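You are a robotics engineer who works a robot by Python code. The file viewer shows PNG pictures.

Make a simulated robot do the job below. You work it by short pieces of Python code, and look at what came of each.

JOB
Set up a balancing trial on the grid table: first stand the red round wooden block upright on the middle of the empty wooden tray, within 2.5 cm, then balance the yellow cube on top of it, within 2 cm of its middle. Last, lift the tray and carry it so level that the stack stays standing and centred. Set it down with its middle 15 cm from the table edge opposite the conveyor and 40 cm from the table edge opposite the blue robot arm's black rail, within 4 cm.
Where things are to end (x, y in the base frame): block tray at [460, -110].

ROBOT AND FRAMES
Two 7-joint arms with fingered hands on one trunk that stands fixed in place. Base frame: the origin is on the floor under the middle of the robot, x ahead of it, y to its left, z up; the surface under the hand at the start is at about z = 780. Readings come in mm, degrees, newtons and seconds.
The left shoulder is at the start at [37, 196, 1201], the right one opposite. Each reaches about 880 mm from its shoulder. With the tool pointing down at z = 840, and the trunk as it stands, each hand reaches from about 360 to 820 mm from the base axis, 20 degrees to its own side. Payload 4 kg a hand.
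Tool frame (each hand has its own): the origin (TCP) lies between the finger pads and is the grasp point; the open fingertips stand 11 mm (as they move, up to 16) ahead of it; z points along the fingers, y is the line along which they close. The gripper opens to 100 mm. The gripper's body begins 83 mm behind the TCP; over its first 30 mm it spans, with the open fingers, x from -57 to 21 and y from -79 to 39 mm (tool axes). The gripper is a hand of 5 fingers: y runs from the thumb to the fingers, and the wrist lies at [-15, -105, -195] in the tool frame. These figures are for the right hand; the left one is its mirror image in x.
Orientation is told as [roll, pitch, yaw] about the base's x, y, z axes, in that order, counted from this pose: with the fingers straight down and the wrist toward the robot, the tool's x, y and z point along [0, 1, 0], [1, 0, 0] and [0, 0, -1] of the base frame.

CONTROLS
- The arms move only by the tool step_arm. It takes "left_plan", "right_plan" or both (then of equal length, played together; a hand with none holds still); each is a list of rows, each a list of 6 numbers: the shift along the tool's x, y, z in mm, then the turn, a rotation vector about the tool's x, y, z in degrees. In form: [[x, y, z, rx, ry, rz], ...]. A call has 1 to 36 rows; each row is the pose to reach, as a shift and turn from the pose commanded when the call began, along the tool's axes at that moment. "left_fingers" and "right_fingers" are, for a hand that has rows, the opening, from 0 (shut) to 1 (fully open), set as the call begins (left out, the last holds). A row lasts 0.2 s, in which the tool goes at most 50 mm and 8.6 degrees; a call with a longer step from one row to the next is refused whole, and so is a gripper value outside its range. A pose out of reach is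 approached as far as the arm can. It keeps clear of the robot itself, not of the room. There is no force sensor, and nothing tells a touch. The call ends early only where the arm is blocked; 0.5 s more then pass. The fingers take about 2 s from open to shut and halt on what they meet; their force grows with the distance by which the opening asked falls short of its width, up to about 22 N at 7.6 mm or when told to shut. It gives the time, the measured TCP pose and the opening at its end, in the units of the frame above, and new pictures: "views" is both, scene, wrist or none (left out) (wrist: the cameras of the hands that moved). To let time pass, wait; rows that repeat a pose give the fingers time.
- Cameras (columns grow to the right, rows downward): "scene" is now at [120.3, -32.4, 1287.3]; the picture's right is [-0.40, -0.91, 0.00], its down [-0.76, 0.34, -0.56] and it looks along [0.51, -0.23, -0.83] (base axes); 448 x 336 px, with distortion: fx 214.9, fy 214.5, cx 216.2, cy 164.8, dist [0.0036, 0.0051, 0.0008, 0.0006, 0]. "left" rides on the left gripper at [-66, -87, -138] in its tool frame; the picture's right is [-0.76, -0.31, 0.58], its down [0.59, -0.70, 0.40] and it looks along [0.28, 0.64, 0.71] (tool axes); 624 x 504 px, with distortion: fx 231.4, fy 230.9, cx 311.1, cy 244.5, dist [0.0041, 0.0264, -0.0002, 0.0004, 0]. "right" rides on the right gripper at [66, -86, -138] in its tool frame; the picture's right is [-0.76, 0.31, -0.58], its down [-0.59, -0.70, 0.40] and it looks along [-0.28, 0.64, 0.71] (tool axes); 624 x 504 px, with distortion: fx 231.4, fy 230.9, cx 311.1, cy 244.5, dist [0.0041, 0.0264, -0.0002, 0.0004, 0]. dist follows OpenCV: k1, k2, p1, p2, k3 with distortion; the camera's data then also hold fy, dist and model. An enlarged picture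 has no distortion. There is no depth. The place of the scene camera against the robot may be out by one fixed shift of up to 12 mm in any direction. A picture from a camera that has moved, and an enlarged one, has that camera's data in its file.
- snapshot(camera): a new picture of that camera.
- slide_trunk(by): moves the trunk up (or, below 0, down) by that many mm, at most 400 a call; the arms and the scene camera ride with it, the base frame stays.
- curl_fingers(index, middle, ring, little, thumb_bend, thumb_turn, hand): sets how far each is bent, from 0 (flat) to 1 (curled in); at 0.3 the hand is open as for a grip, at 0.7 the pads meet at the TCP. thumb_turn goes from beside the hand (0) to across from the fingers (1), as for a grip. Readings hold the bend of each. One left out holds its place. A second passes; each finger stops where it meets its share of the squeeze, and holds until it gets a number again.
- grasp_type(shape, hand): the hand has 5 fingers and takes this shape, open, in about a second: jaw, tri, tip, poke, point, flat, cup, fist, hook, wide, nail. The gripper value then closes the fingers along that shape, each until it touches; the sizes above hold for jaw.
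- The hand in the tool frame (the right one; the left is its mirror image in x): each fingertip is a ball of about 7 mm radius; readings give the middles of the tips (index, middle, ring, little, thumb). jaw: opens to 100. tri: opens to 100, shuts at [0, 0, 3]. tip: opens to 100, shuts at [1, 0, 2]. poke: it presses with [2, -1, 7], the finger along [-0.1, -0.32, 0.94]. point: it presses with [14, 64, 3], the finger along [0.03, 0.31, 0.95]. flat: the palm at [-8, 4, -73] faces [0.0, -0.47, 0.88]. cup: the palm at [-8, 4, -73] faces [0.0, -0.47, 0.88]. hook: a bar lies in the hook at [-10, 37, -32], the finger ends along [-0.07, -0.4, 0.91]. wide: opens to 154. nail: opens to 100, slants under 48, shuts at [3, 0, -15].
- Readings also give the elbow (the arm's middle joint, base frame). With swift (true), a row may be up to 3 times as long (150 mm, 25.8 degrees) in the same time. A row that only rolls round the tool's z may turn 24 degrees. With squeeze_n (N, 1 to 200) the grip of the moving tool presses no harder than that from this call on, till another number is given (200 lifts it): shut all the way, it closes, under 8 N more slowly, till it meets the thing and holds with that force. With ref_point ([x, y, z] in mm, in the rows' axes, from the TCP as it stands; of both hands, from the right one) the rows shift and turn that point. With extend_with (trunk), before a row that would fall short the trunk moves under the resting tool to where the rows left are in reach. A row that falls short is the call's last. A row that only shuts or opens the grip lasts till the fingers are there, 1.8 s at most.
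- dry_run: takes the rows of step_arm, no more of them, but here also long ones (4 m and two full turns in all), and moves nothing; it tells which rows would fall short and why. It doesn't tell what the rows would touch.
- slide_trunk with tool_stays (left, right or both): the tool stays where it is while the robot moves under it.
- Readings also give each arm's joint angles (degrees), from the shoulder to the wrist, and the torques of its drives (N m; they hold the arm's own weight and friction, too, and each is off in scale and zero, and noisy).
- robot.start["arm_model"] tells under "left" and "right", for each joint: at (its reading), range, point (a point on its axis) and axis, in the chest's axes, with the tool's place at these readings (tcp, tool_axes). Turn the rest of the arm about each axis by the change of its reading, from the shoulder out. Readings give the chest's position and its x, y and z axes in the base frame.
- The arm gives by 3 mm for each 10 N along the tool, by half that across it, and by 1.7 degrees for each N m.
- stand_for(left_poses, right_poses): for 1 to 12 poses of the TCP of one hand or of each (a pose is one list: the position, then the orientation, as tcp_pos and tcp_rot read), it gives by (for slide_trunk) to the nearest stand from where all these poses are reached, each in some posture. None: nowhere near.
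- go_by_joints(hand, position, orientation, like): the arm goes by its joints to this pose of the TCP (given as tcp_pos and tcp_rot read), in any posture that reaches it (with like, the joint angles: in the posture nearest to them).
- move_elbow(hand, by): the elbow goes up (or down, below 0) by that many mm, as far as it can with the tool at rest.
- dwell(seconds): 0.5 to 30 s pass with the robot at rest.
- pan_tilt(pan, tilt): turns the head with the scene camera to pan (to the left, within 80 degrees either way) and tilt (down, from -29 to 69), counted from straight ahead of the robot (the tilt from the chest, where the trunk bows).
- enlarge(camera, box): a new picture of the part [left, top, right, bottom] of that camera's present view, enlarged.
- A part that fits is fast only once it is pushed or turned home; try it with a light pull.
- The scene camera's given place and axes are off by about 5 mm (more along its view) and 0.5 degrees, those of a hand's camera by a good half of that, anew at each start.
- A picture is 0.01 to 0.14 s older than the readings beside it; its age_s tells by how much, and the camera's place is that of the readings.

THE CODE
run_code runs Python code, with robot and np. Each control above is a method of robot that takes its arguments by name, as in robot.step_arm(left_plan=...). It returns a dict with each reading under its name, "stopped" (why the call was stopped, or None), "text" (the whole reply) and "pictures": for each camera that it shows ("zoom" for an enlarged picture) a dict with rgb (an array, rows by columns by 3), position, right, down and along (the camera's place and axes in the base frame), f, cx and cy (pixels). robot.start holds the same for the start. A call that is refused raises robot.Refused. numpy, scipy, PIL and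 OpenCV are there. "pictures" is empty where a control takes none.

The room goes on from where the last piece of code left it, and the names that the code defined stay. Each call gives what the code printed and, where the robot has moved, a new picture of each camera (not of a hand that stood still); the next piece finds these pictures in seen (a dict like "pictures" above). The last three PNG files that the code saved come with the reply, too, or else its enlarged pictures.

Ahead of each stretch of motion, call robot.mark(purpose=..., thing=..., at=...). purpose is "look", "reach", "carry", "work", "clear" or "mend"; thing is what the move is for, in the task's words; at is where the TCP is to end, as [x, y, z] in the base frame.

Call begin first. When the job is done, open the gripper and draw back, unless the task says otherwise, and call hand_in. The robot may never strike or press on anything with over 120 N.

Request:
begin()

```text
The code runs in /workdir/runs/start0.
time: 0.0
left_tcp_pos: [544.1, -6.0, 1099.4]
left_tcp_rot: [-0.1, 0.2, 0.1]
left_grip_width: 99.7
left_shape: jaw
left_bend: [0.3, 0.3, 0.3, 0.3, 0.3, 0.98]
left_fingertips: [[-6.2, 55.3, -0.3], [10.6, 57.1, 3.9], [28.4, 58.0, 0.1], [42.7, 53.5, -21.2], [0.6, -58.6, 2.9]]
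left_joint angles: [71.9, 11.9, -47.4, 104.3, 33.8, -115.2, 55.8]
left_joint torques: [19.51, 2.39, 4.94, 0.97, -0.69, 0.63, -0.28]
left_elbow: [364.6, 245.5, 1094.9]
right_tcp_pos: [349.7, -360.5, 1056.5]
right_tcp_rot: [0.1, -0.1, 0.0]
right_grip_width: 100.0
right_shape: jaw
right_bend: [0.3, 0.3, 0.3, 0.3, 0.3, 0.98]
right_fingertips: [[5.6, 55.5, 0.3], [-11.0, 57.1, 4.0], [-27.7, 56.7, 0.9], [-43.4, 53.1, -21.1], [0.5, -57.3, 2.1]]
right_joint angles: [11.7, 146.7, -33.1, 140.9, 69.6, -8.7, 65.6]
right_joint torques: [3.29, 8.98, 2.88, -5.28, -0.22, 0.35, 0.04]
right_elbow: [23.8, -396.9, 1483.0]
trunk travel left (down, up): [-399.0, 348.0]
chest position: [18.8, 0.4, 1202.5]
chest axes: [[0.9983, -0.0003, -0.0586], [0.0003, 1.0, 0.0001], [0.0586, -0.0001, 0.9983]]
head pan, tilt: [-23.8, 55.9]
at 0 s; pictures: scene, right, left
```

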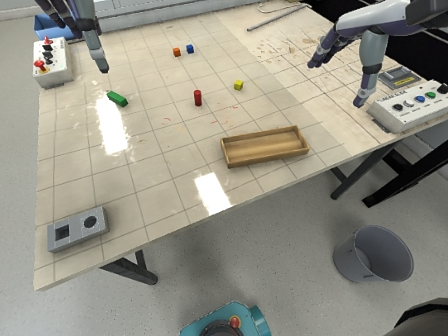

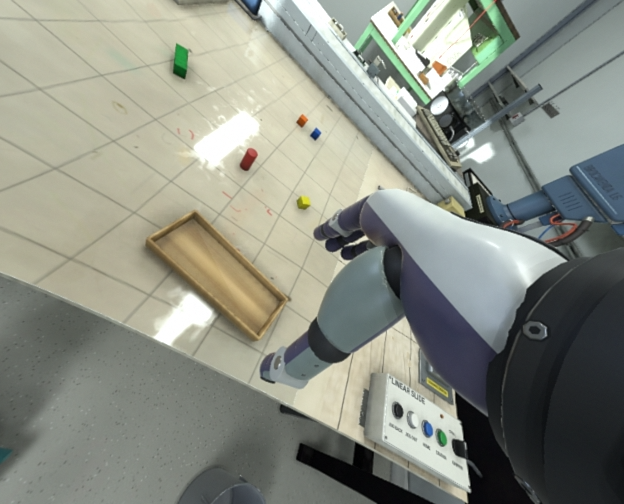

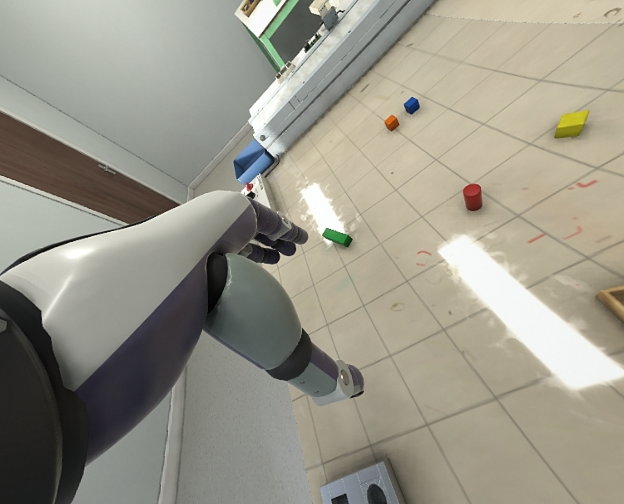

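```python
import numpy as np, cv2
from PIL import Image
print(robot.start.keys())
for c,p in robot.start['pictures'].items():
    print(c,{k:v for k,v in p.items() if k!='rgb'})
print(robot.start['arm_model'])
P0=robot.start['pictures']
def save(p,name,s=1):
    im=Image.fromarray(p['rgb'] if isinstance(p,dict) else p)
    if s!=1: im=im.resize((int(im.width*s),int(im.height*s)),Image.LANCZOS)
    im.save(name)
z1=robot.enlarge(camera='scene',box=[210,105,322,189])['pictures']['zoom']
z2=robot.enlarge(camera='scene',box=[180,62,260,122])['pictures']['zoom']
print({k:v for k,v in z1.items() if k!='rgb'},z1['rgb'].shape)
save(P0['scene'],'s0.png',3); save(z1,'z1.png',2); save(z2,'z2.png',2)
```

```text
dict_keys(['stopped', 'text', 'time', 'left_tcp_pos', 'left_tcp_rot', 'left_grip_width', 'left_shape', 'left_bend', 'left_fingertips', 'left_joint angles', 'left_joint torques', 'left_elbow', 'right_tcp_pos', 'right_tcp_rot', 'right_grip_width', 'right_shape', 'right_bend', 'right_fingertips', 'right_joint angles', 'right_joint torques', 'right_elbow', 'trunk travel left (down, up)', 'chest position', 'chest axes', 'head pan, tilt', 'pictures', 'arm_model'])
scene {'position': array([ 120.3,  -32.4, 1287.3]), 'right': array([-4.045e-01, -9.145e-01,  1.000e-04]), 'down': array([-0.7574,  0.335 , -0.5605]), 'along': array([ 0.5125, -0.2267, -0.8282]), 'f': 214.9, 'cx': 216.2, 'cy': 164.8, 'fy': 214.5, 'dist': array([0.0036, 0.0051, 0.0008, 0.0006, 0.    ]), 'model': 'radial', 'age_s': 0.128}
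right {'position': array([ 264.3, -294.3, 1196.4]), 'right': array([ 0.3085, -0.7573,  0.5756]), 'down': array([-0.7033, -0.589 , -0.3981]), 'along': array([ 0.6406, -0.282 , -0.7143]), 'f': 231.4, 'cx': 311.1, 'cy': 244.5, 'fy': 230.9, 'dist': array([ 0.0041,  0.0264, -0.0002,  0.0004,  0.    ]), 'model': 'radial', 'age_s': 0.125}
left {'position': array([ 456.9,  -75. , 1238. ]), 'right': array([-0.3063, -0.7573, -0.5768]), 'down': array([-0.704 ,  0.588 , -0.3983]), 'along': array([ 0.6407,  0.284 , -0.7133]), 'f': 231.4, 'cx': 311.1, 'cy': 244.5, 'fy': 230.9, 'dist': array([ 0.0041,  0.0264, -0.0002,  0.0004,  0.    ]), 'model': 'radial', 'age_s': 0.116}
{'left': {'at': [71.87, 11.89, -47.37, 104.35, 33.82, -115.17, 55.78], 'range': [[-66.0, 170.0], [-23.0, 147.0], [-147.0, 147.0], [2.0, 144.0], [-164.0, 164.0], [-115.0, 115.0], [-172.0, 172.0]], 'point': [[19.5, 125.3, 0.3], [19.5, 196.3, 0.3], [115.3, 217.5, -31.1], [349.5, 245.1, -86.0], [391.1, 169.9, -24.2], [415.4, 8.6, 116.5], [451.0, 8.6, 74.6]], 'axis': [[0.0, -1.0, 0.0001], [0.3108, 0.0001, 0.9505], [-0.9301, -0.206, 0.3042], [-0.0961, -0.6628, -0.7426], [-0.113, 0.7485, -0.6535], [-0.6302, -0.5624, -0.5352], [-0.6472, -0.0003, 0.7624]], 'slides': [False, False, False, False, False, False, False], 'tcp': [531.8, -6.3, -72.0], 'tool_axes': [[-0.0003, 1.0, 0.0002], [0.9983, 0.0003, 0.058], [0.058, 0.0002, -0.9983]]}, 'right': {'at': [11.71, 146.68, -33.12, 140.93, 69.59, -8.68, 65.62], 'range': [[-66.0, 170.0], [-23.0, 147.0], [-147.0, 147.0], [2.0, 144.0], [-164.0, 164.0], [-115.0, 115.0], [-172.0, 172.0]], 'point': [[19.5, -125.1, 0.3], [19.5, -196.1, 0.3], [2.0, -252.6, 84.5], [-12.0, -398.5, 277.3], [75.2, -405.7, 217.8], [223.3, -375.9, 64.2], [258.9, -375.8, 22.3]], 'axis': [[0.0, -1.0, 0.0001], [-0.9791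, 0.0, -0.2034], [-0.1699, -0.5492, 0.8182], [0.4414, 0.6999, 0.5615], [0.6872, 0.1387, -0.7131], [0.6947, -0.4126, 0.5892], [0.6473, 0.0011, -0.7623]], 'slides': [False, False, False, False, False, False, False], 'tcp': [339.6, -360.6, -124.3], 'tool_axes': [[-0.0009, 1.0, 0.0007], [0.9983, 0.0008, 0.0582], [0.0582, 0.0008, -0.9983]]}}
{'position': array([ 120.3,  -32.4, 1287.3]), 'right': array([-4.045e-01, -9.145e-01,  1.000e-04]), 'down': array([-0.7574,  0.335 , -0.5605]), 'along': array([ 0.5125, -0.2267, -0.8282]), 'f': 849.1, 'cx': 27.5, 'cy': 236.8, 'age_s': 0.128} (333, 448, 3)
at 0 s; pictures: s0.png, z1.png, z2.png
```

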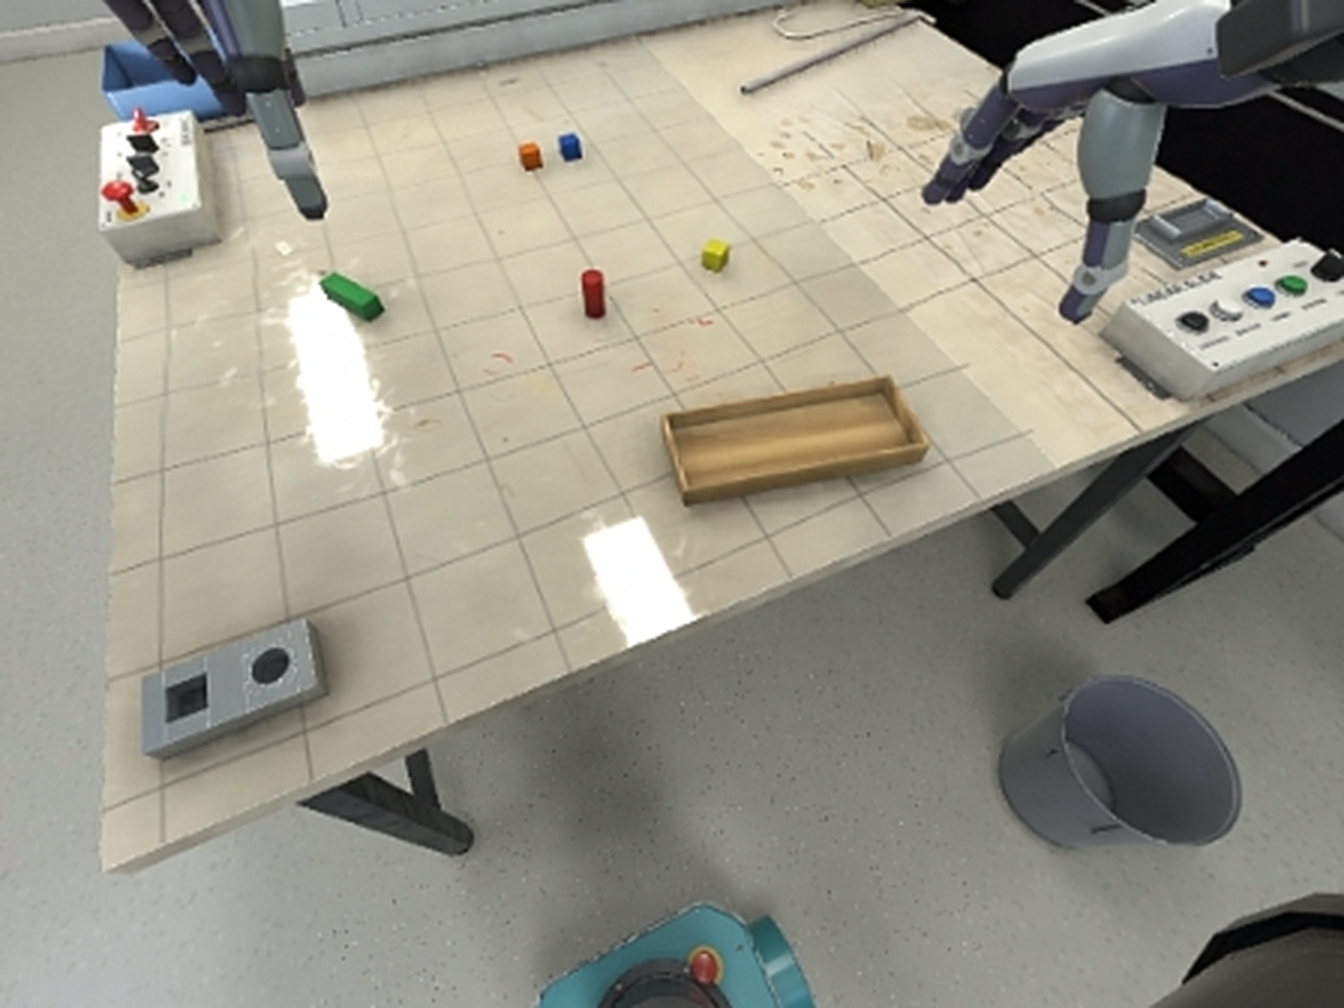

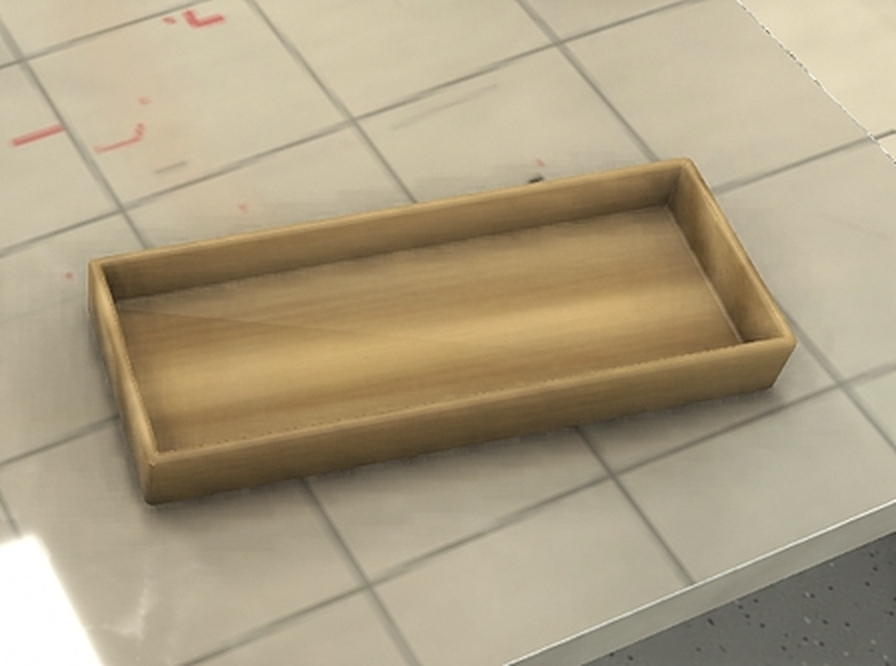

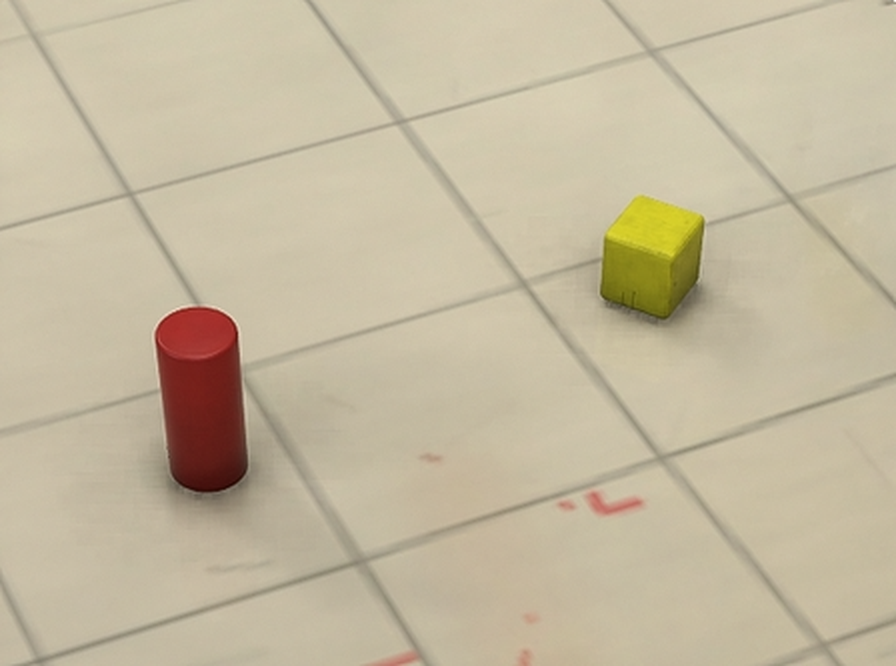

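```python
def ray(p,u,v):
    if 'dist' in p and p['dist'] is not None:
        K=np.array([[p['f'],0,p['cx']],[0,p.get('fy',p['f']),p['cy']],[0,0,1.]])
        x,y=cv2.undistortPoints(np.array([[[u,v]]],float),K,np.array(p['dist'],float))[0,0]
    else:
        x,y=(u-p['cx'])/p['f'],(v-p['cy'])/p['f']
    d=x*p['right']+y*p['down']+p['along']
    return np.array(p['position'],float),d/np.linalg.norm(d)
def onz(p,u,v,z):
    o,d=ray(p,u,v); return o+d*(z-o[2])/d[2]
def proj(p,X):
    d=np.array(X,float)-p['position']; x,y,z=d@p['right'],d@p['down'],d@p['along']
    x/=z;y/=z
    if 'dist' in p:
        k1,k2,p1,p2,k3=p['dist']; r2=x*x+y*y; s=1+k1*r2+k2*r2*r2+k3*r2**3
        x,y=x*s+2*p1*x*y+p2*(r2+2*x*x), y*s+p1*(r2+2*y*y)+2*p2*x*y
    return np.array([p['cx']+p['f']*x,p['cy']+p.get('fy',p['f'])*y])
def tri(obs):
    A=np.zeros((3,3));b=np.zeros(3);R=[]
    for p,u,v in obs:
        o,d=ray(p,u,v);M=np.eye(3)-np.outer(d,d);A+=M;b+=M@o;R.append((o,M))
    X=np.linalg.solve(A,b)
    return X.round(1),[round(float(np.linalg.norm(M@(X-o))),1) for o,M in R]
z3=robot.enlarge(camera='right',box=[130,195,305,350])['pictures']['zoom']
z4=robot.enlarge(camera='right',box=[225,135,330,220])['pictures']['zoom']
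z5=robot.enlarge(camera='left',box=[450,95,605,220])['pictures']['zoom']
for z in (z3,z4,z5): print(z['rgb'].shape,z['f'])
save(z3,'z3.png',2);save(z4,'z4.png',2);save(z5,'z5.png',2)
```

```text
(503, 624, 3) 750.2
(503, 624, 3) 1371.4
(503, 624, 3) 939.0
at 0 s; pictures: z3.png, z4.png, z5.png
```

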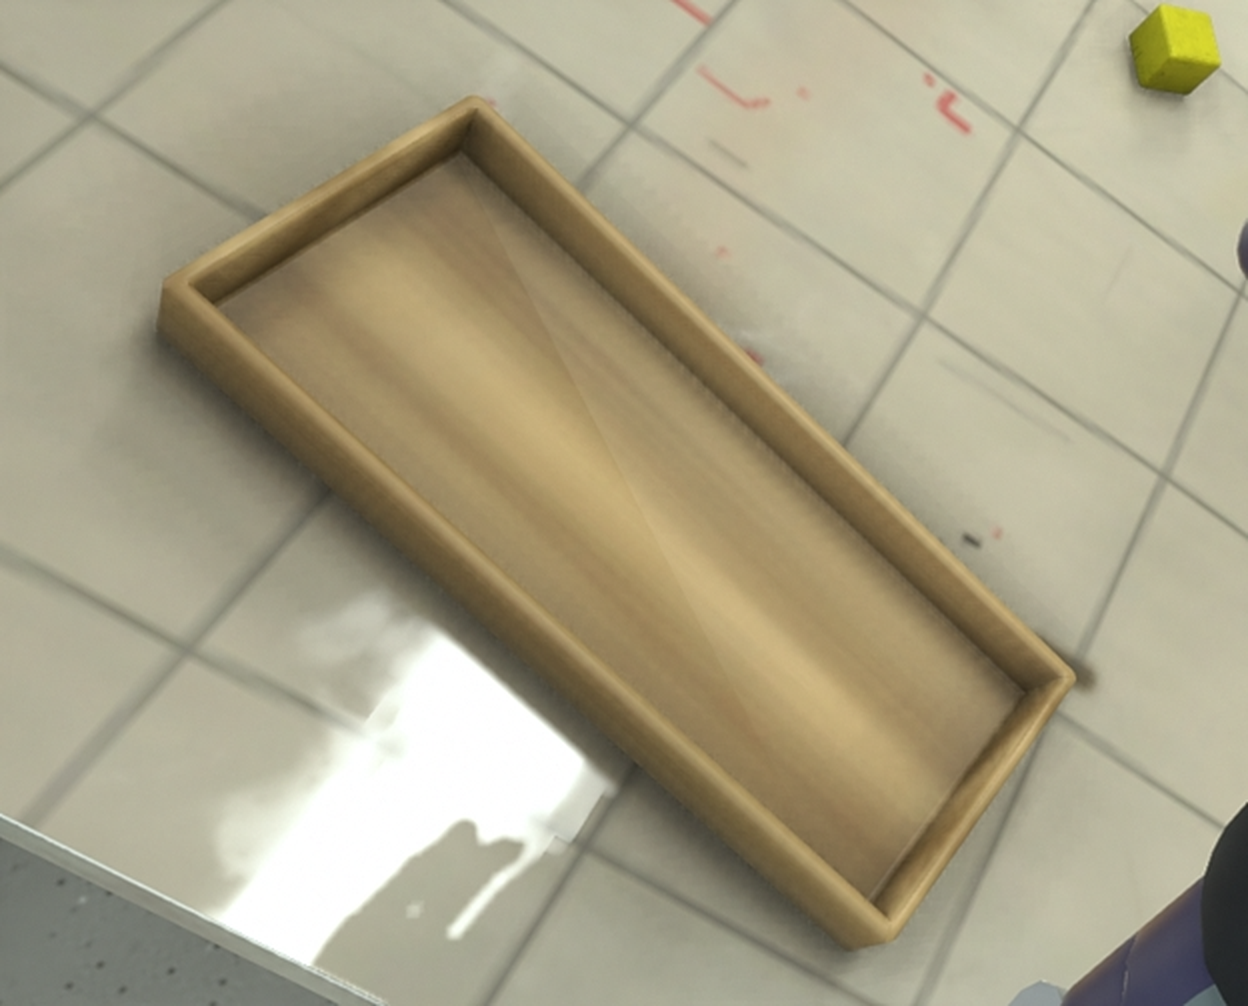

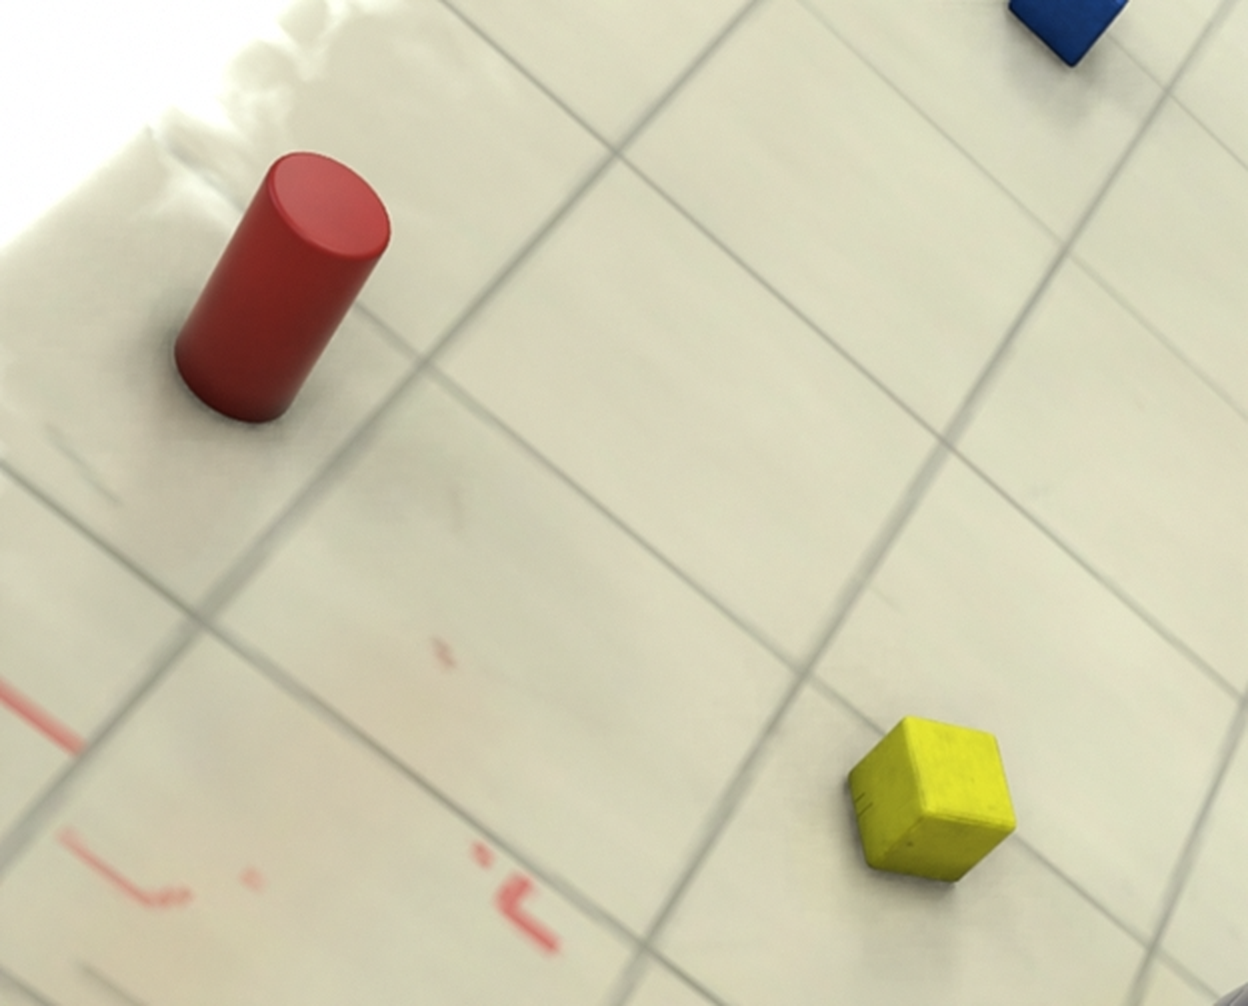

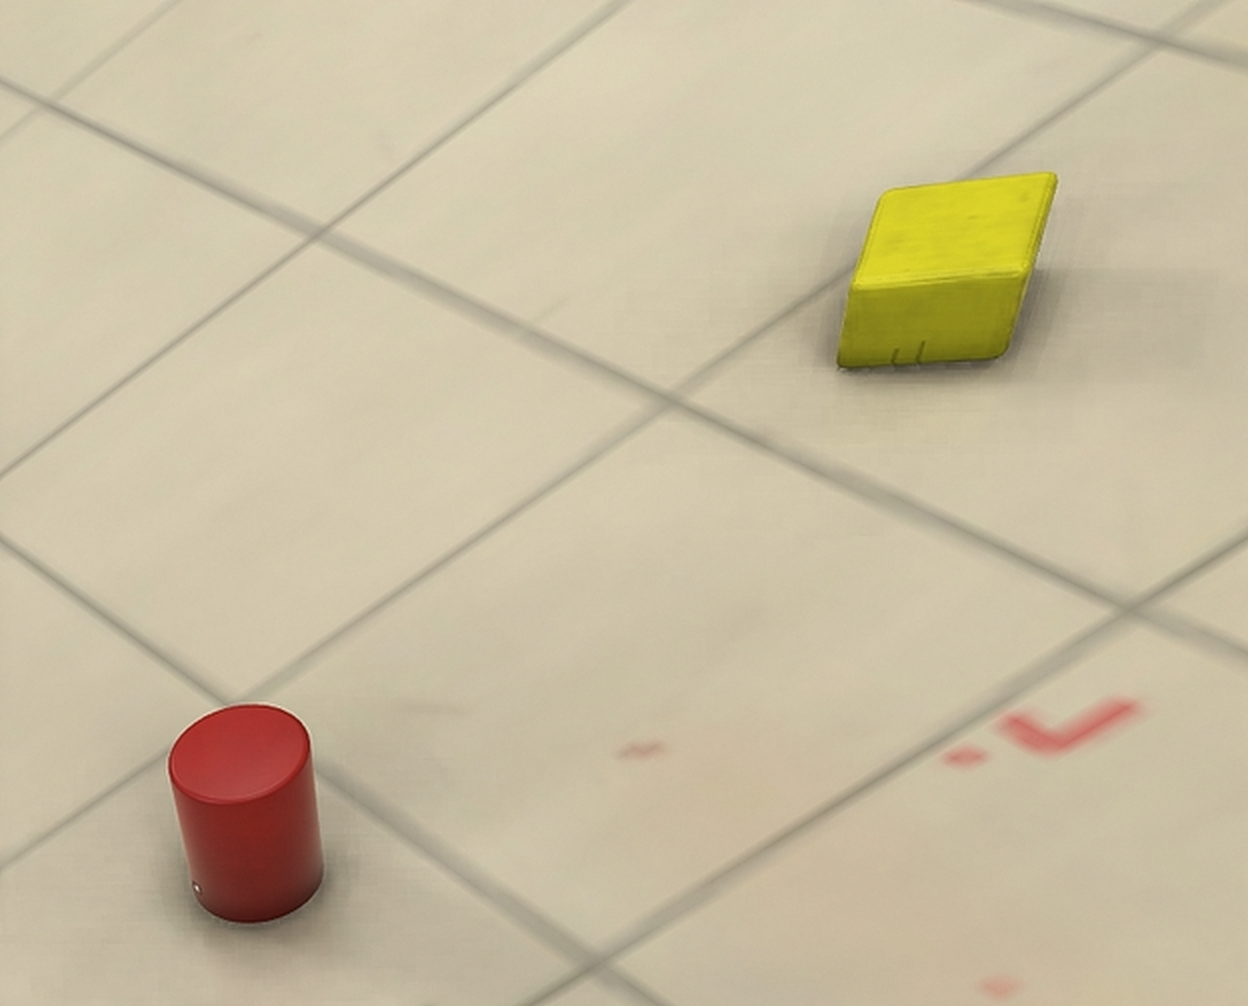

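```python
h=lambda p,U,V:(p,U/2-.25,V/2-.25)
# grid crossings
G={'A':[(z2,527,284),(z4,802,673),(z5,674,401)],
'B':[(z2,662,457),(z4,645,944),(z5,1128,607)],
'C':[(z2,361,560),(z4,203,622),(z5,594,967)],
'D':[(z2,402,121),(z4,946,443),(z5,322,236)],
'E':[(z2,132,192),(z4,617,152)],
'cyltop':[(z2,197,333),(z4,329,205),(z5,240,753)],
'cubetop':[(z2,654,226),(z4,960,771),(z5,953,230)],
'c1':[(z2,604,236),(z4,905,717),(z5,853,286)],
'c2':[(z2,670,258),(z4,921,817),(z5,1028,272)],
'c3':[(z2,705,216),(z4,1016,826),(z5,1056,173)],
'c4':[(z2,639,195),(z4,995,733),(z5,882,190)],
}
for k,o in G.items():
    oo=[h(*a) for a in o]
    print(k,tri(oo),'hands' ,tri(oo[1:]) if len(oo)>2 else '', [onz(*a,780).round(1)[:2] for a in oo])
T={'FL':[(z1,90,261),(z3,475,95)],'FR':[(z1,690,158),(z3,1076,678)],'NR':[(z1,797,341),(z3,892,938)],'NL':[(z1,151,460),(z3,165,283)],
'bNL':[(z1,147,502),(z3,158,330)],'bNR':[(z1,772,387),(z3,850,950)],'iFR':[(z1,668,205),(z3,1026,692)],'iFL':[(z1,113,303),(z3,462,152)]}
for k,o in T.items():
    oo=[h(*a) for a in o]
    print(k,tri(oo),[onz(*a,780).round(1)[:2] for a in oo],[onz(*a,810).round(1)[:2] for a in oo])
s=P0['scene']
for U,V in [(103,870),(1058,468),(1300,372),(120,262),(640,35),(1000,70),(1250,215)]:
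    print((U,V),onz(s,U/3-.33,V/3-.33,780).round())
```

```text
A (array([ 728.6, -346.5,  792.6]), [3.2, 2.3, 1.7]) hands (array([ 726.3, -346. ,  797.1]), [0.4, 0.4]) [array([ 739.8, -351.3]), array([ 746.7, -348.5]), array([ 736.5, -356.1])]
B (array([ 636.6, -349.7,  790.6]), [3.9, 3.2, 1.9]) hands (array([ 634.6, -348.8,  796.6]), [0.7, 0.7]) [array([ 642.5, -352.7]), array([ 650.8, -351.5]), array([ 640.7, -358.4])]
C (array([ 634.7, -247. ,  786.5]), [4.0, 3.8, 2.3]) hands (array([ 632. , -247.7,  792.9]), [1.7, 1.7]) [array([ 637.7, -245.8]), array([ 645.6, -247.2]), array([ 635.8, -251.3])]
D (array([ 826.9, -345. ,  793.6]), [2.7, 1.8, 1.6]) hands (array([ 824.4, -345. ,  797. ]), [0.5, 0.5]) [array([ 843.5, -350.4]), array([ 848.9, -347.5]), array([ 838. , -354.9])]
E (array([ 840.9, -245.1,  783.6]), [1.7, 1.7]) hands  [array([ 843., -246.]), array([ 848.9, -244.4])]
cyltop (array([ 692.5, -220.1,  836.9]), [4.1, 2.6, 2.8]) hands (array([ 689. , -221.3,  842.4]), [0.6, 0.6]) [array([ 760.8, -239. ]), array([ 764.8, -208.8]), array([ 725. , -243.9])]
cubetop (array([ 709.5, -382.2,  816.7]), [3.2, 2.1, 1.8]) hands (array([ 707.5, -381.7,  820.8]), [0.3, 0.3]) [array([ 751.1, -405.6]), array([ 756. , -391.4]), array([ 731.7, -411.4])]
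c1 (array([ 713. , -366.4,  815.3]), [3.4, 2.1, 2.0]) hands (array([ 710.8, -366.1,  819.5]), [0.3, 0.3]) [array([ 753. , -387.2]), array([ 758.1, -373.8]), array([ 734.5, -393.2])]
c2 (array([ 692.7, -380.1,  815.7]), [3.1, 1.2, 2.2]) hands (array([ 690.9, -380. ,  819.2]), [0.3, 0.3]) [array([ 732.8, -402.4]), array([ 734.9, -388.7]), array([ 713.1, -408.9])]
c3 (array([ 706.3, -398.5,  817.7]), [2.9, 2.1, 1.4]) hands (array([ 704.6, -397.8,  821.5]), [0.4, 0.4]) [array([ 748.9, -424.6]), array([ 753.8, -409.5]), array([ 728.9, -429.4])]
c4 (array([ 726.8, -385.1,  816.5]), [3.0, 2.1, 1.5]) hands (array([ 724.9, -384.4,  820.4]), [0.3, 0.3]) [array([ 769.1, -409. ]), array([ 774.8, -394.3]), array([ 750.5, -414. ])]
FL (array([ 510.2, -217.2,  799.6]), [3.4, 3.4]) [array([ 521.5, -224.7]), array([ 526.5, -212.3])] [array([ 497.8, -213.4]), array([ 507.6, -218.2])]
FR (array([ 459.5, -451.7,  805.8]), [4.5, 4.5]) [array([ 472.4, -474.5]), array([ 477.5, -461. ])] [array([ 451.6, -448.3]), array([ 462.1, -449. ])]
NR (array([ 371.6, -437.1,  798.7]), [5.2, 5.2]) [array([ 376. , -454.3]), array([ 381.7, -441.7])] [array([ 360.9, -429.4]), array([ 373.3, -431.1])]
NL (array([ 419.5, -199.2,  796.8]), [3.4, 3.4]) [array([ 425.9, -205.4]), array([ 429.7, -193.7])] [array([ 407.8, -195.2]), array([ 417.8, -201. ])]
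bNL (array([ 419.8, -199.3,  768.7]), [3.1, 3.1]) [array([ 410. , -196.3]), array([ 418.8, -200.6])] [array([ 392.9, -186.6]), array([ 407.6, -207.3])]
bNR (array([ 371.2, -437.2,  771.1]), [5.3, 5.3]) [array([ 361.9, -432. ]), array([ 373.7, -432.2])] [array([ 347.6, -408.4]), array([ 365.8, -422.3])]
iFR (array([ 457.4, -447.4,  783.4]), [4.9, 4.9]) [array([ 454.2, -450.7]), array([ 464.1, -447.5])] [array([ 434.5, -426. ]), array([ 449.7, -436.4])]
iFL (array([ 501.7, -222.8,  782.8]), [4.4, 4.4]) [array([ 498.4, -224. ]), array([ 508.3, -220.8])] [array([ 476. , -212.6]), array([ 490.7, -226.1])]
(103, 870) [304. 292. 780.]
(1058, 468) [ 303. -549.  780.]
(1300, 372) [ 298. -879.  780.]
(120, 262) [1026.  292.  780.]
(640, 35) [1377. -569.  780.]
(1000, 70) [  996. -1073.   780.]
(1250, 215) [  525. -1084.   780.]
at 0 s; pictures: none, as the robot has not moved
```

```python
def projN(p,X):
    d=X-p['position']; x,y,z=d@p['right'],d@p['down'],d@p['along']
    z=np.where(z>1,z,np.nan)
    return p['cx']+p['f']*x/z, p['cy']+p['f']*y/z
def tiles(cam,boxes):
    return [robot.enlarge(camera=cam,box=list(map(int,b)))['pictures']['zoom'] for b in boxes]
def mosaic(ts,x0=280,x1=1000,y0=-620,y1=320,z=780):
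    xs=np.arange(x1,x0,-1.);ys=np.arange(y1,y0,-1.)
    X=np.stack(list(np.meshgrid(xs,ys,indexing='ij'))+[np.full((len(xs),len(ys)),float(z))],-1)
    out=np.zeros(X.shape,np.uint8)
    for p in ts:
        u,v=projN(p,X);H,W=p['rgb'].shape[:2]
        m=(u>1)&(v>1)&(u<W-2)&(v<H-2)
        w=cv2.remap(p['rgb'],np.nan_to_num(u).astype('f4'),np.nan_to_num(v).astype('f4'),cv2.INTER_LINEAR)
        out[m]=w[m]
    return out
TS={}
TS['scene']=tiles('scene',[[x,y,x+140,y+105] for x in (20,140,260) for y in (20,110,200)])
TS['right']=tiles('right',[[x,y,x+186,y+150] for x in (0,170) for y in (0,130,260)])
TS['left']=tiles('left',[[x,y,x+186,y+150] for x in (270,437) for y in (60,205,353)])
MO={c:mosaic(TS[c]) for c in TS}
for c in MO: save(MO[c],f'm_{c}.png',1.3)
```

```text
at 0 s; pictures: m_scene.png, m_right.png, m_left.png
```

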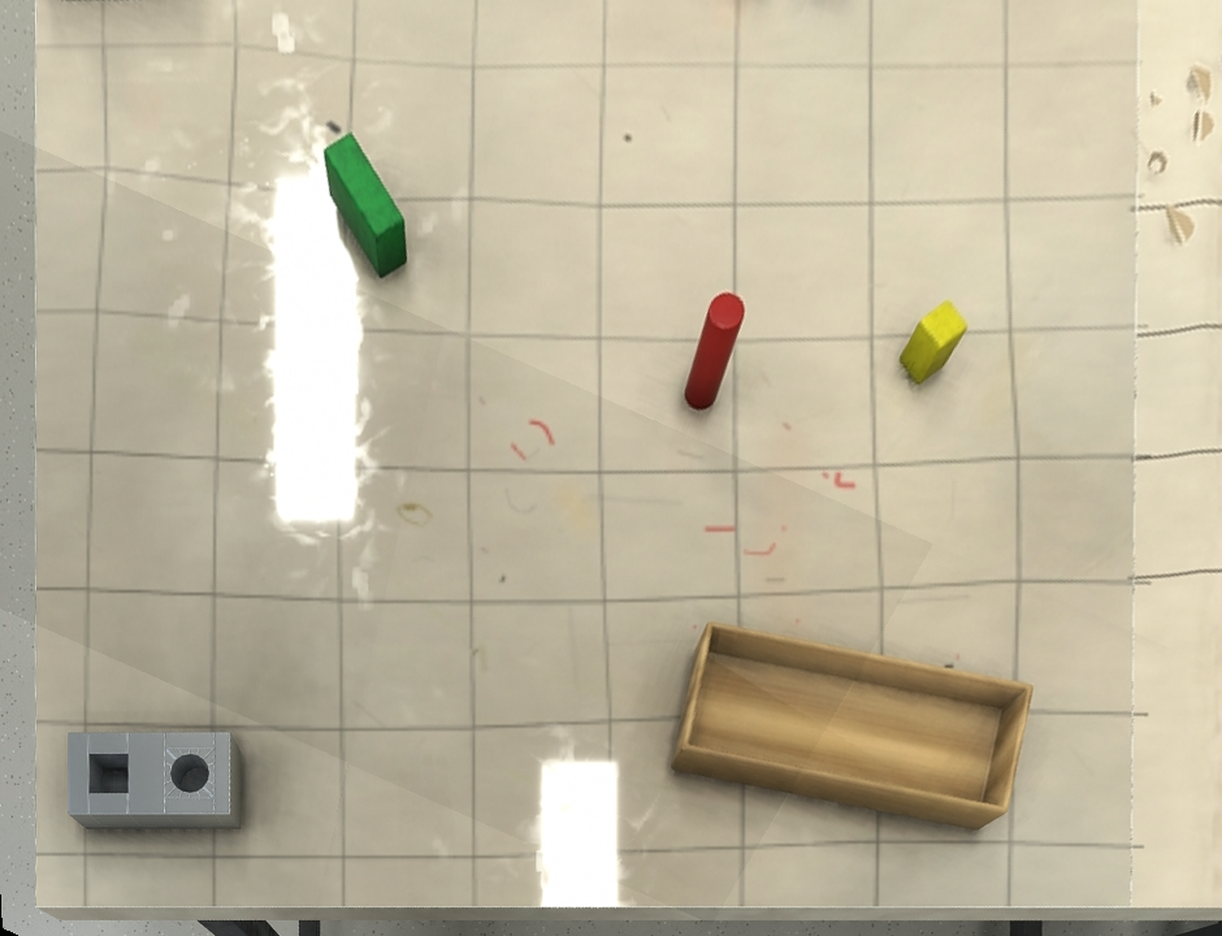

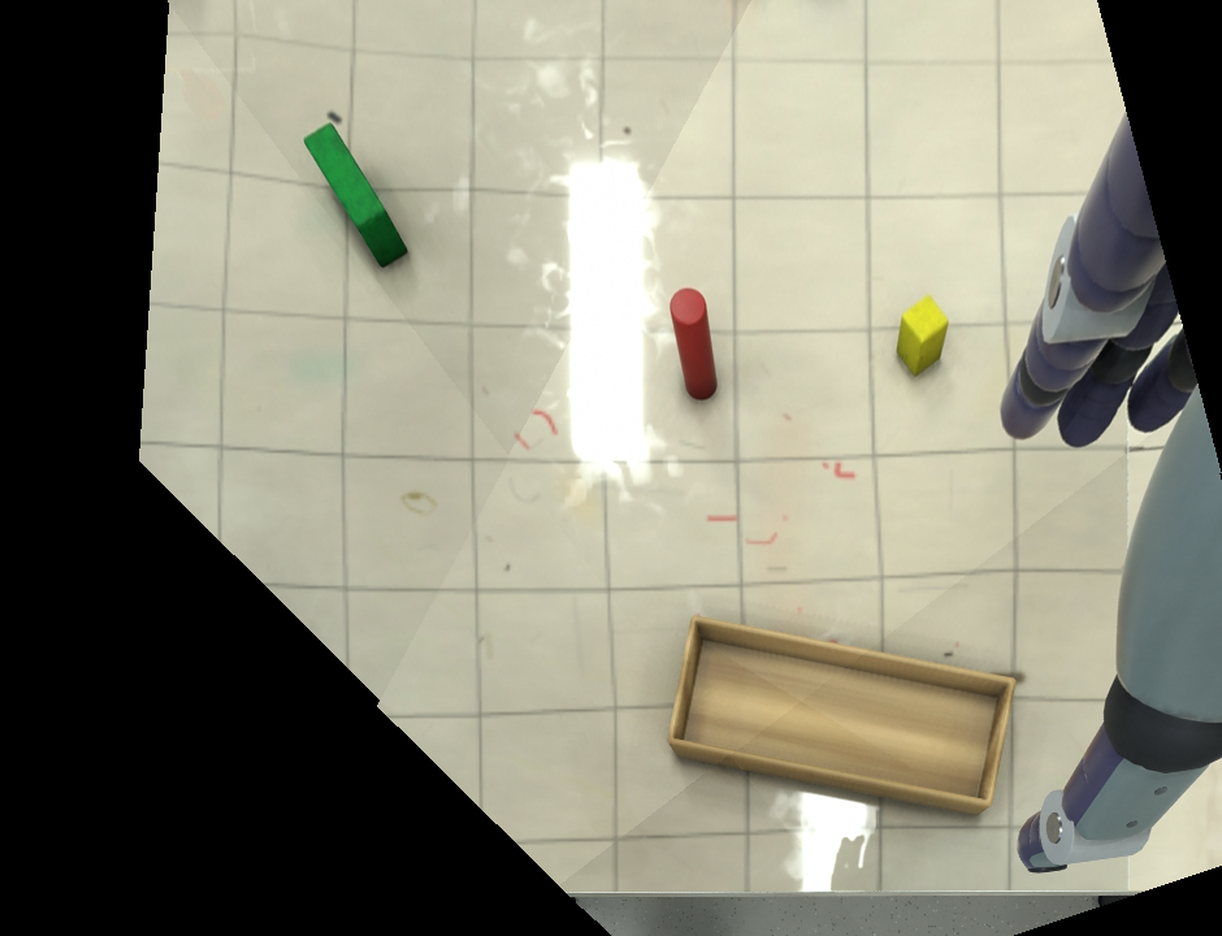

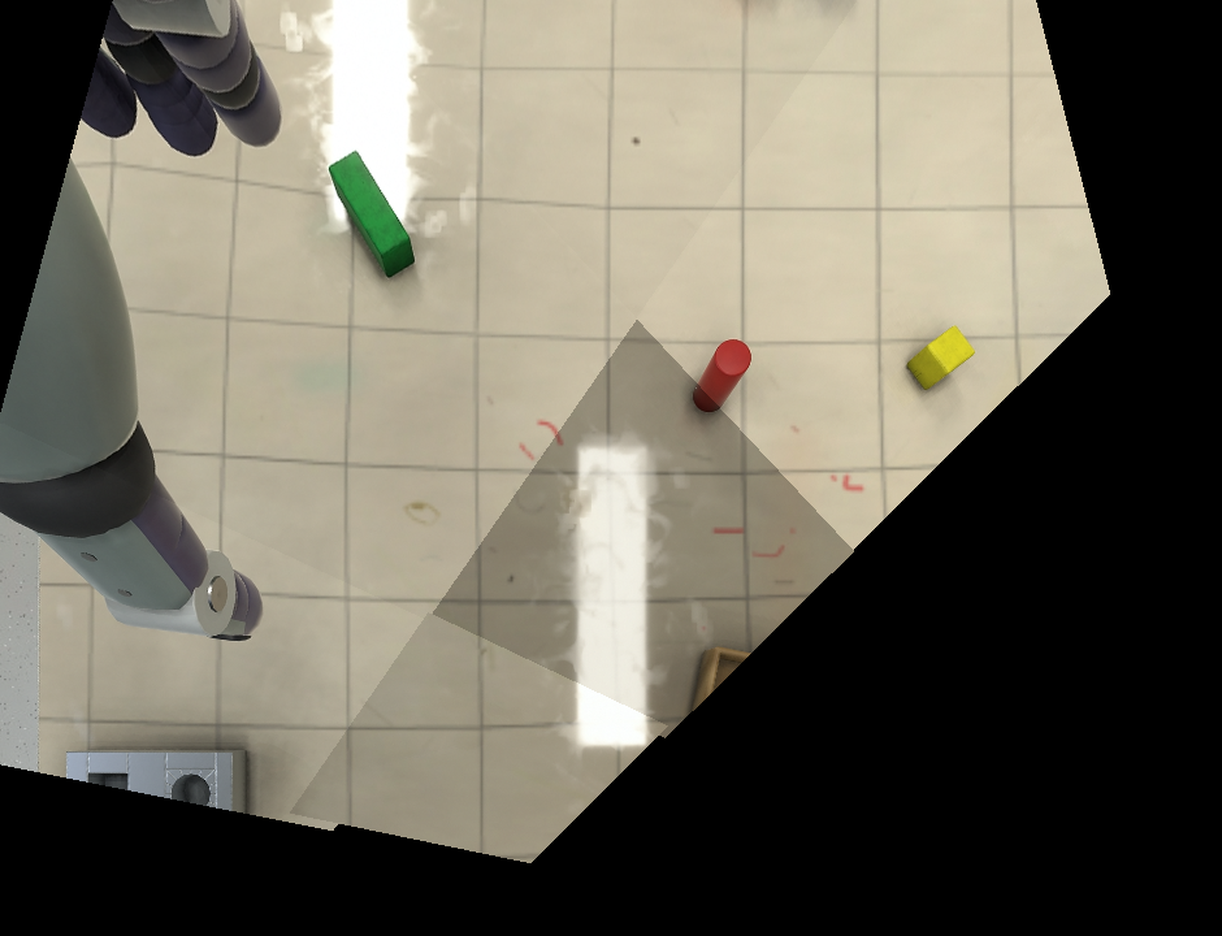

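```python
from scipy.optimize import least_squares
from scipy.spatial.transform import Rotation as Rot
def hp(im):
    g=cv2.cvtColor(im,cv2.COLOR_RGB2GRAY).astype('f4'); g=np.log(g+5)
    return cv2.GaussianBlur(g,(0,0),1.0)-cv2.GaussianBlur(g,(0,0),4)
HP={c:hp(MO[c]) for c in MO}
cr=[(235,47),(353,59),(474,67),(604,66),(737,64),(871,65),(1006,65),(231,184),(471,199),(601,205),(734,205),(870,203),(1007,202),(222,321),(469,336),(600,340),(734,338),(873,332),(1012,329),(217,457),(470,468),(602,472),(736,471),(876,465),(1018,458),(90,589),(215,596),(340,600),(471,602),(604,600),(739,595),(881,586),(1018,581),(86,720),(215,724),(342,728),(474,728),(609,723),(476,856),(743,849),(878,843),(1010,843),(627,138),(502,579),(843,482),(719,528),(760,551),(533,440),(414,514)]
def match(A,B,c,r,hw=14,sr=16):
    if r-hw-sr<0 or c-hw-sr<0 or r+hw+sr>=A.shape[0] or c+hw+sr>=A.shape[1]: return None
    t=A[r-hw:r+hw+1,c-hw:c+hw+1];w=B[r-hw-sr:r+hw+sr+1,c-hw-sr:c+hw+sr+1]
    m=cv2.matchTemplate(w,t,cv2.TM_CCOEFF_NORMED);i,j=np.unravel_index(m.argmax(),m.shape)
    if m.max()<0.8 or min(i,j)==0 or max(i,j)==2*sr: return None
    f=lambda a,b,c:0.5*(a-c)/(a-2*b+c)
    return c+j-sr+f(*m[i,j-1:j+2]), r+i-sr+f(*m[i-1:i+2,j])
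def nrm(p,X):
    d=np.array(X,float)-p['position'];return np.array([d@p['right'],d@p['down']])/(d@p['along'])
def nuv(p,u,v):
    o,d=ray(p,u,v);return nrm(p,o+d*100)
OBS=[] # cam, pic, id, normalized xy, sigma
GP={}
for k,(U,V) in enumerate(cr):
    c,r=int(round(U/1.3)),int(round(V/1.3));o=[('scene',c,r)]
    for cam in('right','left'):
        m=match(HP['scene'],HP[cam],c,r)
        if m:o.append((cam,*m))
    if len(o)>1:
        GP[f'g{k}']=(1000-r,320-c)
        for cam,cc,rr in o: OBS.append((cam,P0[cam],f'g{k}',nrm(P0[cam],[1000-rr,320-cc,780]),0.0007))
camof={id(z1):'scene',id(z2):'scene',id(z3):'right',id(z4):'right',id(z5):'left'}
for k,o in {**{k:G[k] for k in G if len(k)>1},**T}.items():
    for p,U,V in o: OBS.append((camof[id(p)],p,k,nuv(*h(p,U,V)),0.0015))
def axes(p):
    A=np.stack([p['right'],p['down'],p['along']],1);u,_,vt=np.linalg.svd(A);return u@vt
def corr(p,e):
    A=axes(p);q=dict(p);q['position']=p['position']+A@e[:3];B=A@Rot.from_rotvec(np.radians(e[3:])).as_matrix()
    q['right'],q['down'],q['along']=B.T;return q
CAMS=['scene','right','left']
def BA(OBS,zs=2.0,extra=None):
    ids=sorted({o[2] for o in OBS});X0={}
    for k in ids:
        oo=[o for o in OBS if o[2]==k];A=np.zeros((3,3));b=np.zeros(3)
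        for _,p,_,n,_ in oo:
            d=axes(p)@np.r_[n,1];d/=np.linalg.norm(d);M=np.eye(3)-np.outer(d,d);A+=M;b+=M@p['position']
        X0[k]=np.linalg.solve(A+1e-9*np.eye(3),b)
    ix={k:i for i,k in enumerate(ids)}
    pos=np.array([o[1]['position'] for o in OBS]);AX=np.array([axes(o[1]) for o in OBS]);ci=np.array([CAMS.index(o[0]) for o in OBS]);pi=np.array([ix[o[2]] for o in OBS]);N=np.array([o[3] for o in OBS]);S=np.array([o[4] for o in OBS])
    isg=np.array([k[0]=='g' for k in ids])
    sig=np.array([[7,7,8,.4,.4,.4],[2.5,2.5,3,.3,.3,.3],[2.5,2.5,3,.3,.3,.3]])
    def f(x):
        E=x[:18].reshape(3,6);zt=x[18];X=x[19:].reshape(-1,3)
        d=np.einsum('nij,ni->nj',AX,X[pi]-pos)-E[ci,:3]
        Rm=Rot.from_rotvec(np.radians(E[:,3:])).as_matrix()
        d=np.einsum('nij,ni->nj',Rm[ci],d)
        r=[((d[:,:2]/d[:,2:]-N)/S[:,None]).ravel(),(E/sig).ravel(),[(zt-780)/zs],(X[isg,2]-zt)/0.1]
        if extra: r.append(extra(E,zt,{k:X[ix[k]] for k in ids}))
        return np.concatenate(r)
    x0=np.r_[np.zeros(18),780,np.array([X0[k] for k in ids]).ravel()]
    s=least_squares(f,x0);s=least_squares(f,s.x,loss='soft_l1',f_scale=2)
    cov=np.linalg.inv(s.jac.T@s.jac);sd=np.sqrt(np.diag(cov))
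    E={c:s.x[6*i:6*i+6] for i,c in enumerate(CAMS)};X={k:s.x[19+3*ix[k]:22+3*ix[k]] for k in ids}
    print('rms',np.sqrt(np.mean(s.fun[:2*len(OBS)]**2)).round(2),'zt',s.x[18].round(1),sd[18].round(1))
    for c in CAMS:print(c,E[c].round(2))
    for k in ids:
        if k[0]!='g':print(k,X[k].round(1),sd[19+3*ix[k]:22+3*ix[k]].round(1))
    return E,s.x[18],X
print(len(GP),len(OBS))
E,zt,X=BA(OBS,zs=3)
for U,V in [(103,870),(1058,468),(1300,372),(120,262)]:
    print((U,V),onz(corr(s,E['scene']),U/3-.33,V/3-.33,zt).round())
```

```text
41 145
rms 4.76 zt 780.6 2.8
scene [  5.41 -10.1    4.93  -0.43  -0.41   0.05]
right [-0.61  1.43 -5.3  -0.27  0.05  0.07]
left [-0.15 -0.48  5.29 -0.01 -0.32 -0.15]
FL [ 505.2 -217.6  807.3] [2.9 2.  3.4]
FR [ 458.1 -451.   808. ] [3.2 3.2 4.2]
NL [ 414.5 -199.8  807.8] [2.5 1.9 3.2]
NR [ 368.2 -432.6  808.2] [2.7 2.9 3.9]
bNL [ 414.6 -200.   780.1] [2.5 1.9 3.5]
bNR [ 367.7 -432.7  781.1] [2.7 2.9 4.1]
c1 [ 724.4 -370.4  804.7] [3.6 2.7 3. ]
c2 [ 704.  -384.8  804.9] [3.5 2.8 3. ]
c3 [ 718.7 -403.7  805.8] [3.6 2.9 3. ]
c4 [ 739.4 -389.9  804.9] [3.7 2.9 3. ]
cubetop [ 721.3 -386.9  805.6] [3.6 2.8 2.9]
cyltop [ 698.8 -220.3  832. ] [3.4 2.2 2.8]
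iFL [ 497.1 -223.   791. ] [2.9 2.  3.7]
iFR [ 455.6 -446.3  786.5] [3.2 3.2 4.4]
(103, 870) [310. 289. 781.]
(1058, 468) [ 309. -549.  781.]
(1300, 372) [ 304. -871.  781.]
(120, 262) [1031.  290.  781.]
at 0 s; pictures: none, as the robot has not moved
```

```python
def resid(OBS,E,X):
    return np.array([np.linalg.norm(nrm(corr(p,E[c]),X[k])-n)/s_ for c,p,k,n,s_ in OBS])
r=resid(OBS,E,X)
print([(o[0],o[2],round(x,1)) for o,x in zip(OBS,r) if x>2.5])
bad={o[2] for o,x in zip(OBS,r) if x>4}
OBS=[o for o in OBS if o[2] not in bad]
E,zt,X=BA(OBS,zs=2)
for n,(p,U,V) in {'FL':(z3,475,95),'FR':(z3,1076,678),'NR':(z3,892,938),'NL':(z3,165,283)}.items():
    print(n,onz(corr(p,E['right']),U/2-.25,V/2-.25,808).round(1))
for poses in ([[699,-220,820,0,0,0]],[[721,-387,795,0,0,-54]],[[721,-387,795,0,0,36]],[[436,-325,830,0,0,0]],[[699,-220,820,0,0,-20],[721,-387,795,0,0,-54],[436,-325,830,0,0,-20],[436,-325,900,0,0,-54]]):
    print(poses,robot.stand_for(right_poses=poses)['text'])
print(robot.stand_for(right_poses=[[417,-420,797,0,0,-11],[441,-205,830,0,0,-11]],left_poses=[[455,-230,797,0,0,-11],[479,-15,830,0,0,-11]])['text'])
```

```text
[('scene', 'g26', np.float64(41.6)), ('scene', 'g31', np.float64(6.8)), ('right', 'g31', np.float64(12.0)), ('left', 'g31', np.float64(24.9)), ('scene', 'g38', np.float64(63.2))]
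rms 0.21 zt 780.3 1.9
scene [ 5.87 -9.83  5.88 -0.45 -0.41  0.05]
right [-0.41  1.52 -5.48 -0.35 -0.01  0.06]
left [-0.28 -0.31  5.87 -0.07 -0.19 -0.15]
FL [ 504.4 -217.8  807.2] [2.8 2.  2.8]
FR [ 457.8 -451.6  806.9] [3.1 3.1 3.7]
NL [ 413.7 -200.   807.9] [2.5 1.9 2.6]
NR [ 367.7 -433.   807.3] [2.7 2.8 3.4]
bNL [ 413.8 -200.1  780.2] [2.5 1.9 2.9]
bNR [ 367.1 -433.1  780.4] [2.7 2.8 3.5]
c1 [ 723.6 -370.7  804.2] [3.2 2.7 2.3]
c2 [ 703.1 -385.   804.4] [3.2 2.7 2.3]
c3 [ 717.8 -403.9  805.3] [3.2 2.8 2.3]
c4 [ 738.6 -390.1  804.4] [3.3 2.8 2.3]
cubetop [ 720.5 -387.1  805.1] [3.2 2.7 2.3]
cyltop [ 698.  -220.5  831.5] [3.  2.2 2.1]
iFL [ 496.3 -223.1  790.8] [2.8 2.  3.1]
iFR [ 455.2 -446.8  785.4] [3.1 3.  3.9]
FL [ 503.9 -217.9  808. ]
FR [ 457.2 -451.1  808. ]
NR [ 367.6 -432.7  808. ]
NL [ 413.4 -200.1  808. ]
[[699, -220, 820, 0, 0, 0]] by: -200.0
[[721, -387, 795, 0, 0, -54]] by: -300.0
[[721, -387, 795, 0, 0, 36]] by: -300.0
[[436, -325, 830, 0, 0, 0]] by: 0.0
[[699, -220, 820, 0, 0, -20], [721, -387, 795, 0, 0, -54], [436, -325, 830, 0, 0, -20], [436, -325, 900, 0, 0, -54]] by: -300.0
by: -100.0
at 0 s; pictures: scene
```

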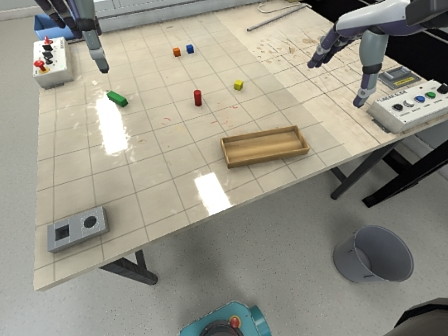

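```python
R0=np.array([[0,1,0],[1,0,0],[0,0,-1.]]).T
def RM(rpy): return Rot.from_euler('xyz',rpy,degrees=True).as_matrix()@R0
def RPY(R): return Rot.from_matrix(R@R0.T).as_euler('xyz',degrees=True)
CMD={s_:(np.array(robot.start[s_+'_tcp_pos'],float),RM(robot.start[s_+'_tcp_rot'])) for s_ in('left','right')}
def rel(hand,poses):
    p0,Rr=CMD[hand]
    return [[round(float(a),3) for a in np.r_[Rr.T@(np.array(p,float)-p0),Rot.from_matrix(Rr.T@R).as_rotvec(degrees=True)]] for p,R in poses]
def dry(hand,wps):
    r=robot.dry_run(**{hand+'_plan':rel(hand,[(w[:3],RM(w[3:])) for w in wps])});return r['text']
for yaw in (0,-20,-40,-54):
    print(yaw,dry('right',[[698,-220,900,0,0,yaw],[698,-220,818,0,0,yaw]]))
for yaw in (-54,36):
    print(yaw,dry('right',[[721,-387,900,0,0,yaw],[721,-387,794,0,0,yaw]]))
```

```text
0 every row is in reach
right fingertips at the last pose, as now bent (base frame): [[752.0, -214.0, 819.0], [754.0, -231.0, 815.0], [754.0, -248.0, 819.0], [750.0, -263.0, 840.0], [639.0, -220.0, 816.0]]
-20 every row is in reach
right fingertips at the last pose, as now bent (base frame): [[751.0, -233.0, 819.0], [747.0, -250.0, 815.0], [741.0, -266.0, 819.0], [733.0, -279.0, 840.0], [643.0, -200.0, 816.0]]
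-40 every row is in reach
right fingertips at the last pose, as now bent (base frame): [[743.0, -251.0, 819.0], [734.0, -265.0, 815.0], [723.0, -278.0, 819.0], [710.0, -287.0, 840.0], [653.0, -183.0, 816.0]]
-54 every row is in reach
right fingertips at the last pose, as now bent (base frame): [[735.0, -261.0, 819.0], [722.0, -273.0, 815.0], [708.0, -283.0, 819.0], [694.0, -288.0, 840.0], [663.0, -173.0, 816.0]]
-54 every row is in reach
right fingertips at the last pose, as now bent (base frame): [[758.0, -428.0, 795.0], [745.0, -440.0, 791.0], [731.0, -450.0, 795.0], [717.0, -455.0, 816.0], [686.0, -340.0, 792.0]]
36 right hand would fall short: row 1, 2 (row 1: the arm is stretched; short by 8.0 mm and 1.0 degrees; the last pose is in reach with the trunk moved by -100.0 mm; with extend_with the robot looks for a place from which the rows are in reach)
right fingertips at the last pose, as now bent (base frame): [[761.0, -350.0, 795.0], [773.0, -363.0, 791.0], [783.0, -376.0, 795.0], [789.0, -391.0, 816.0], [673.0, -421.0, 792.0]]
at 0 s; pictures: scene
```

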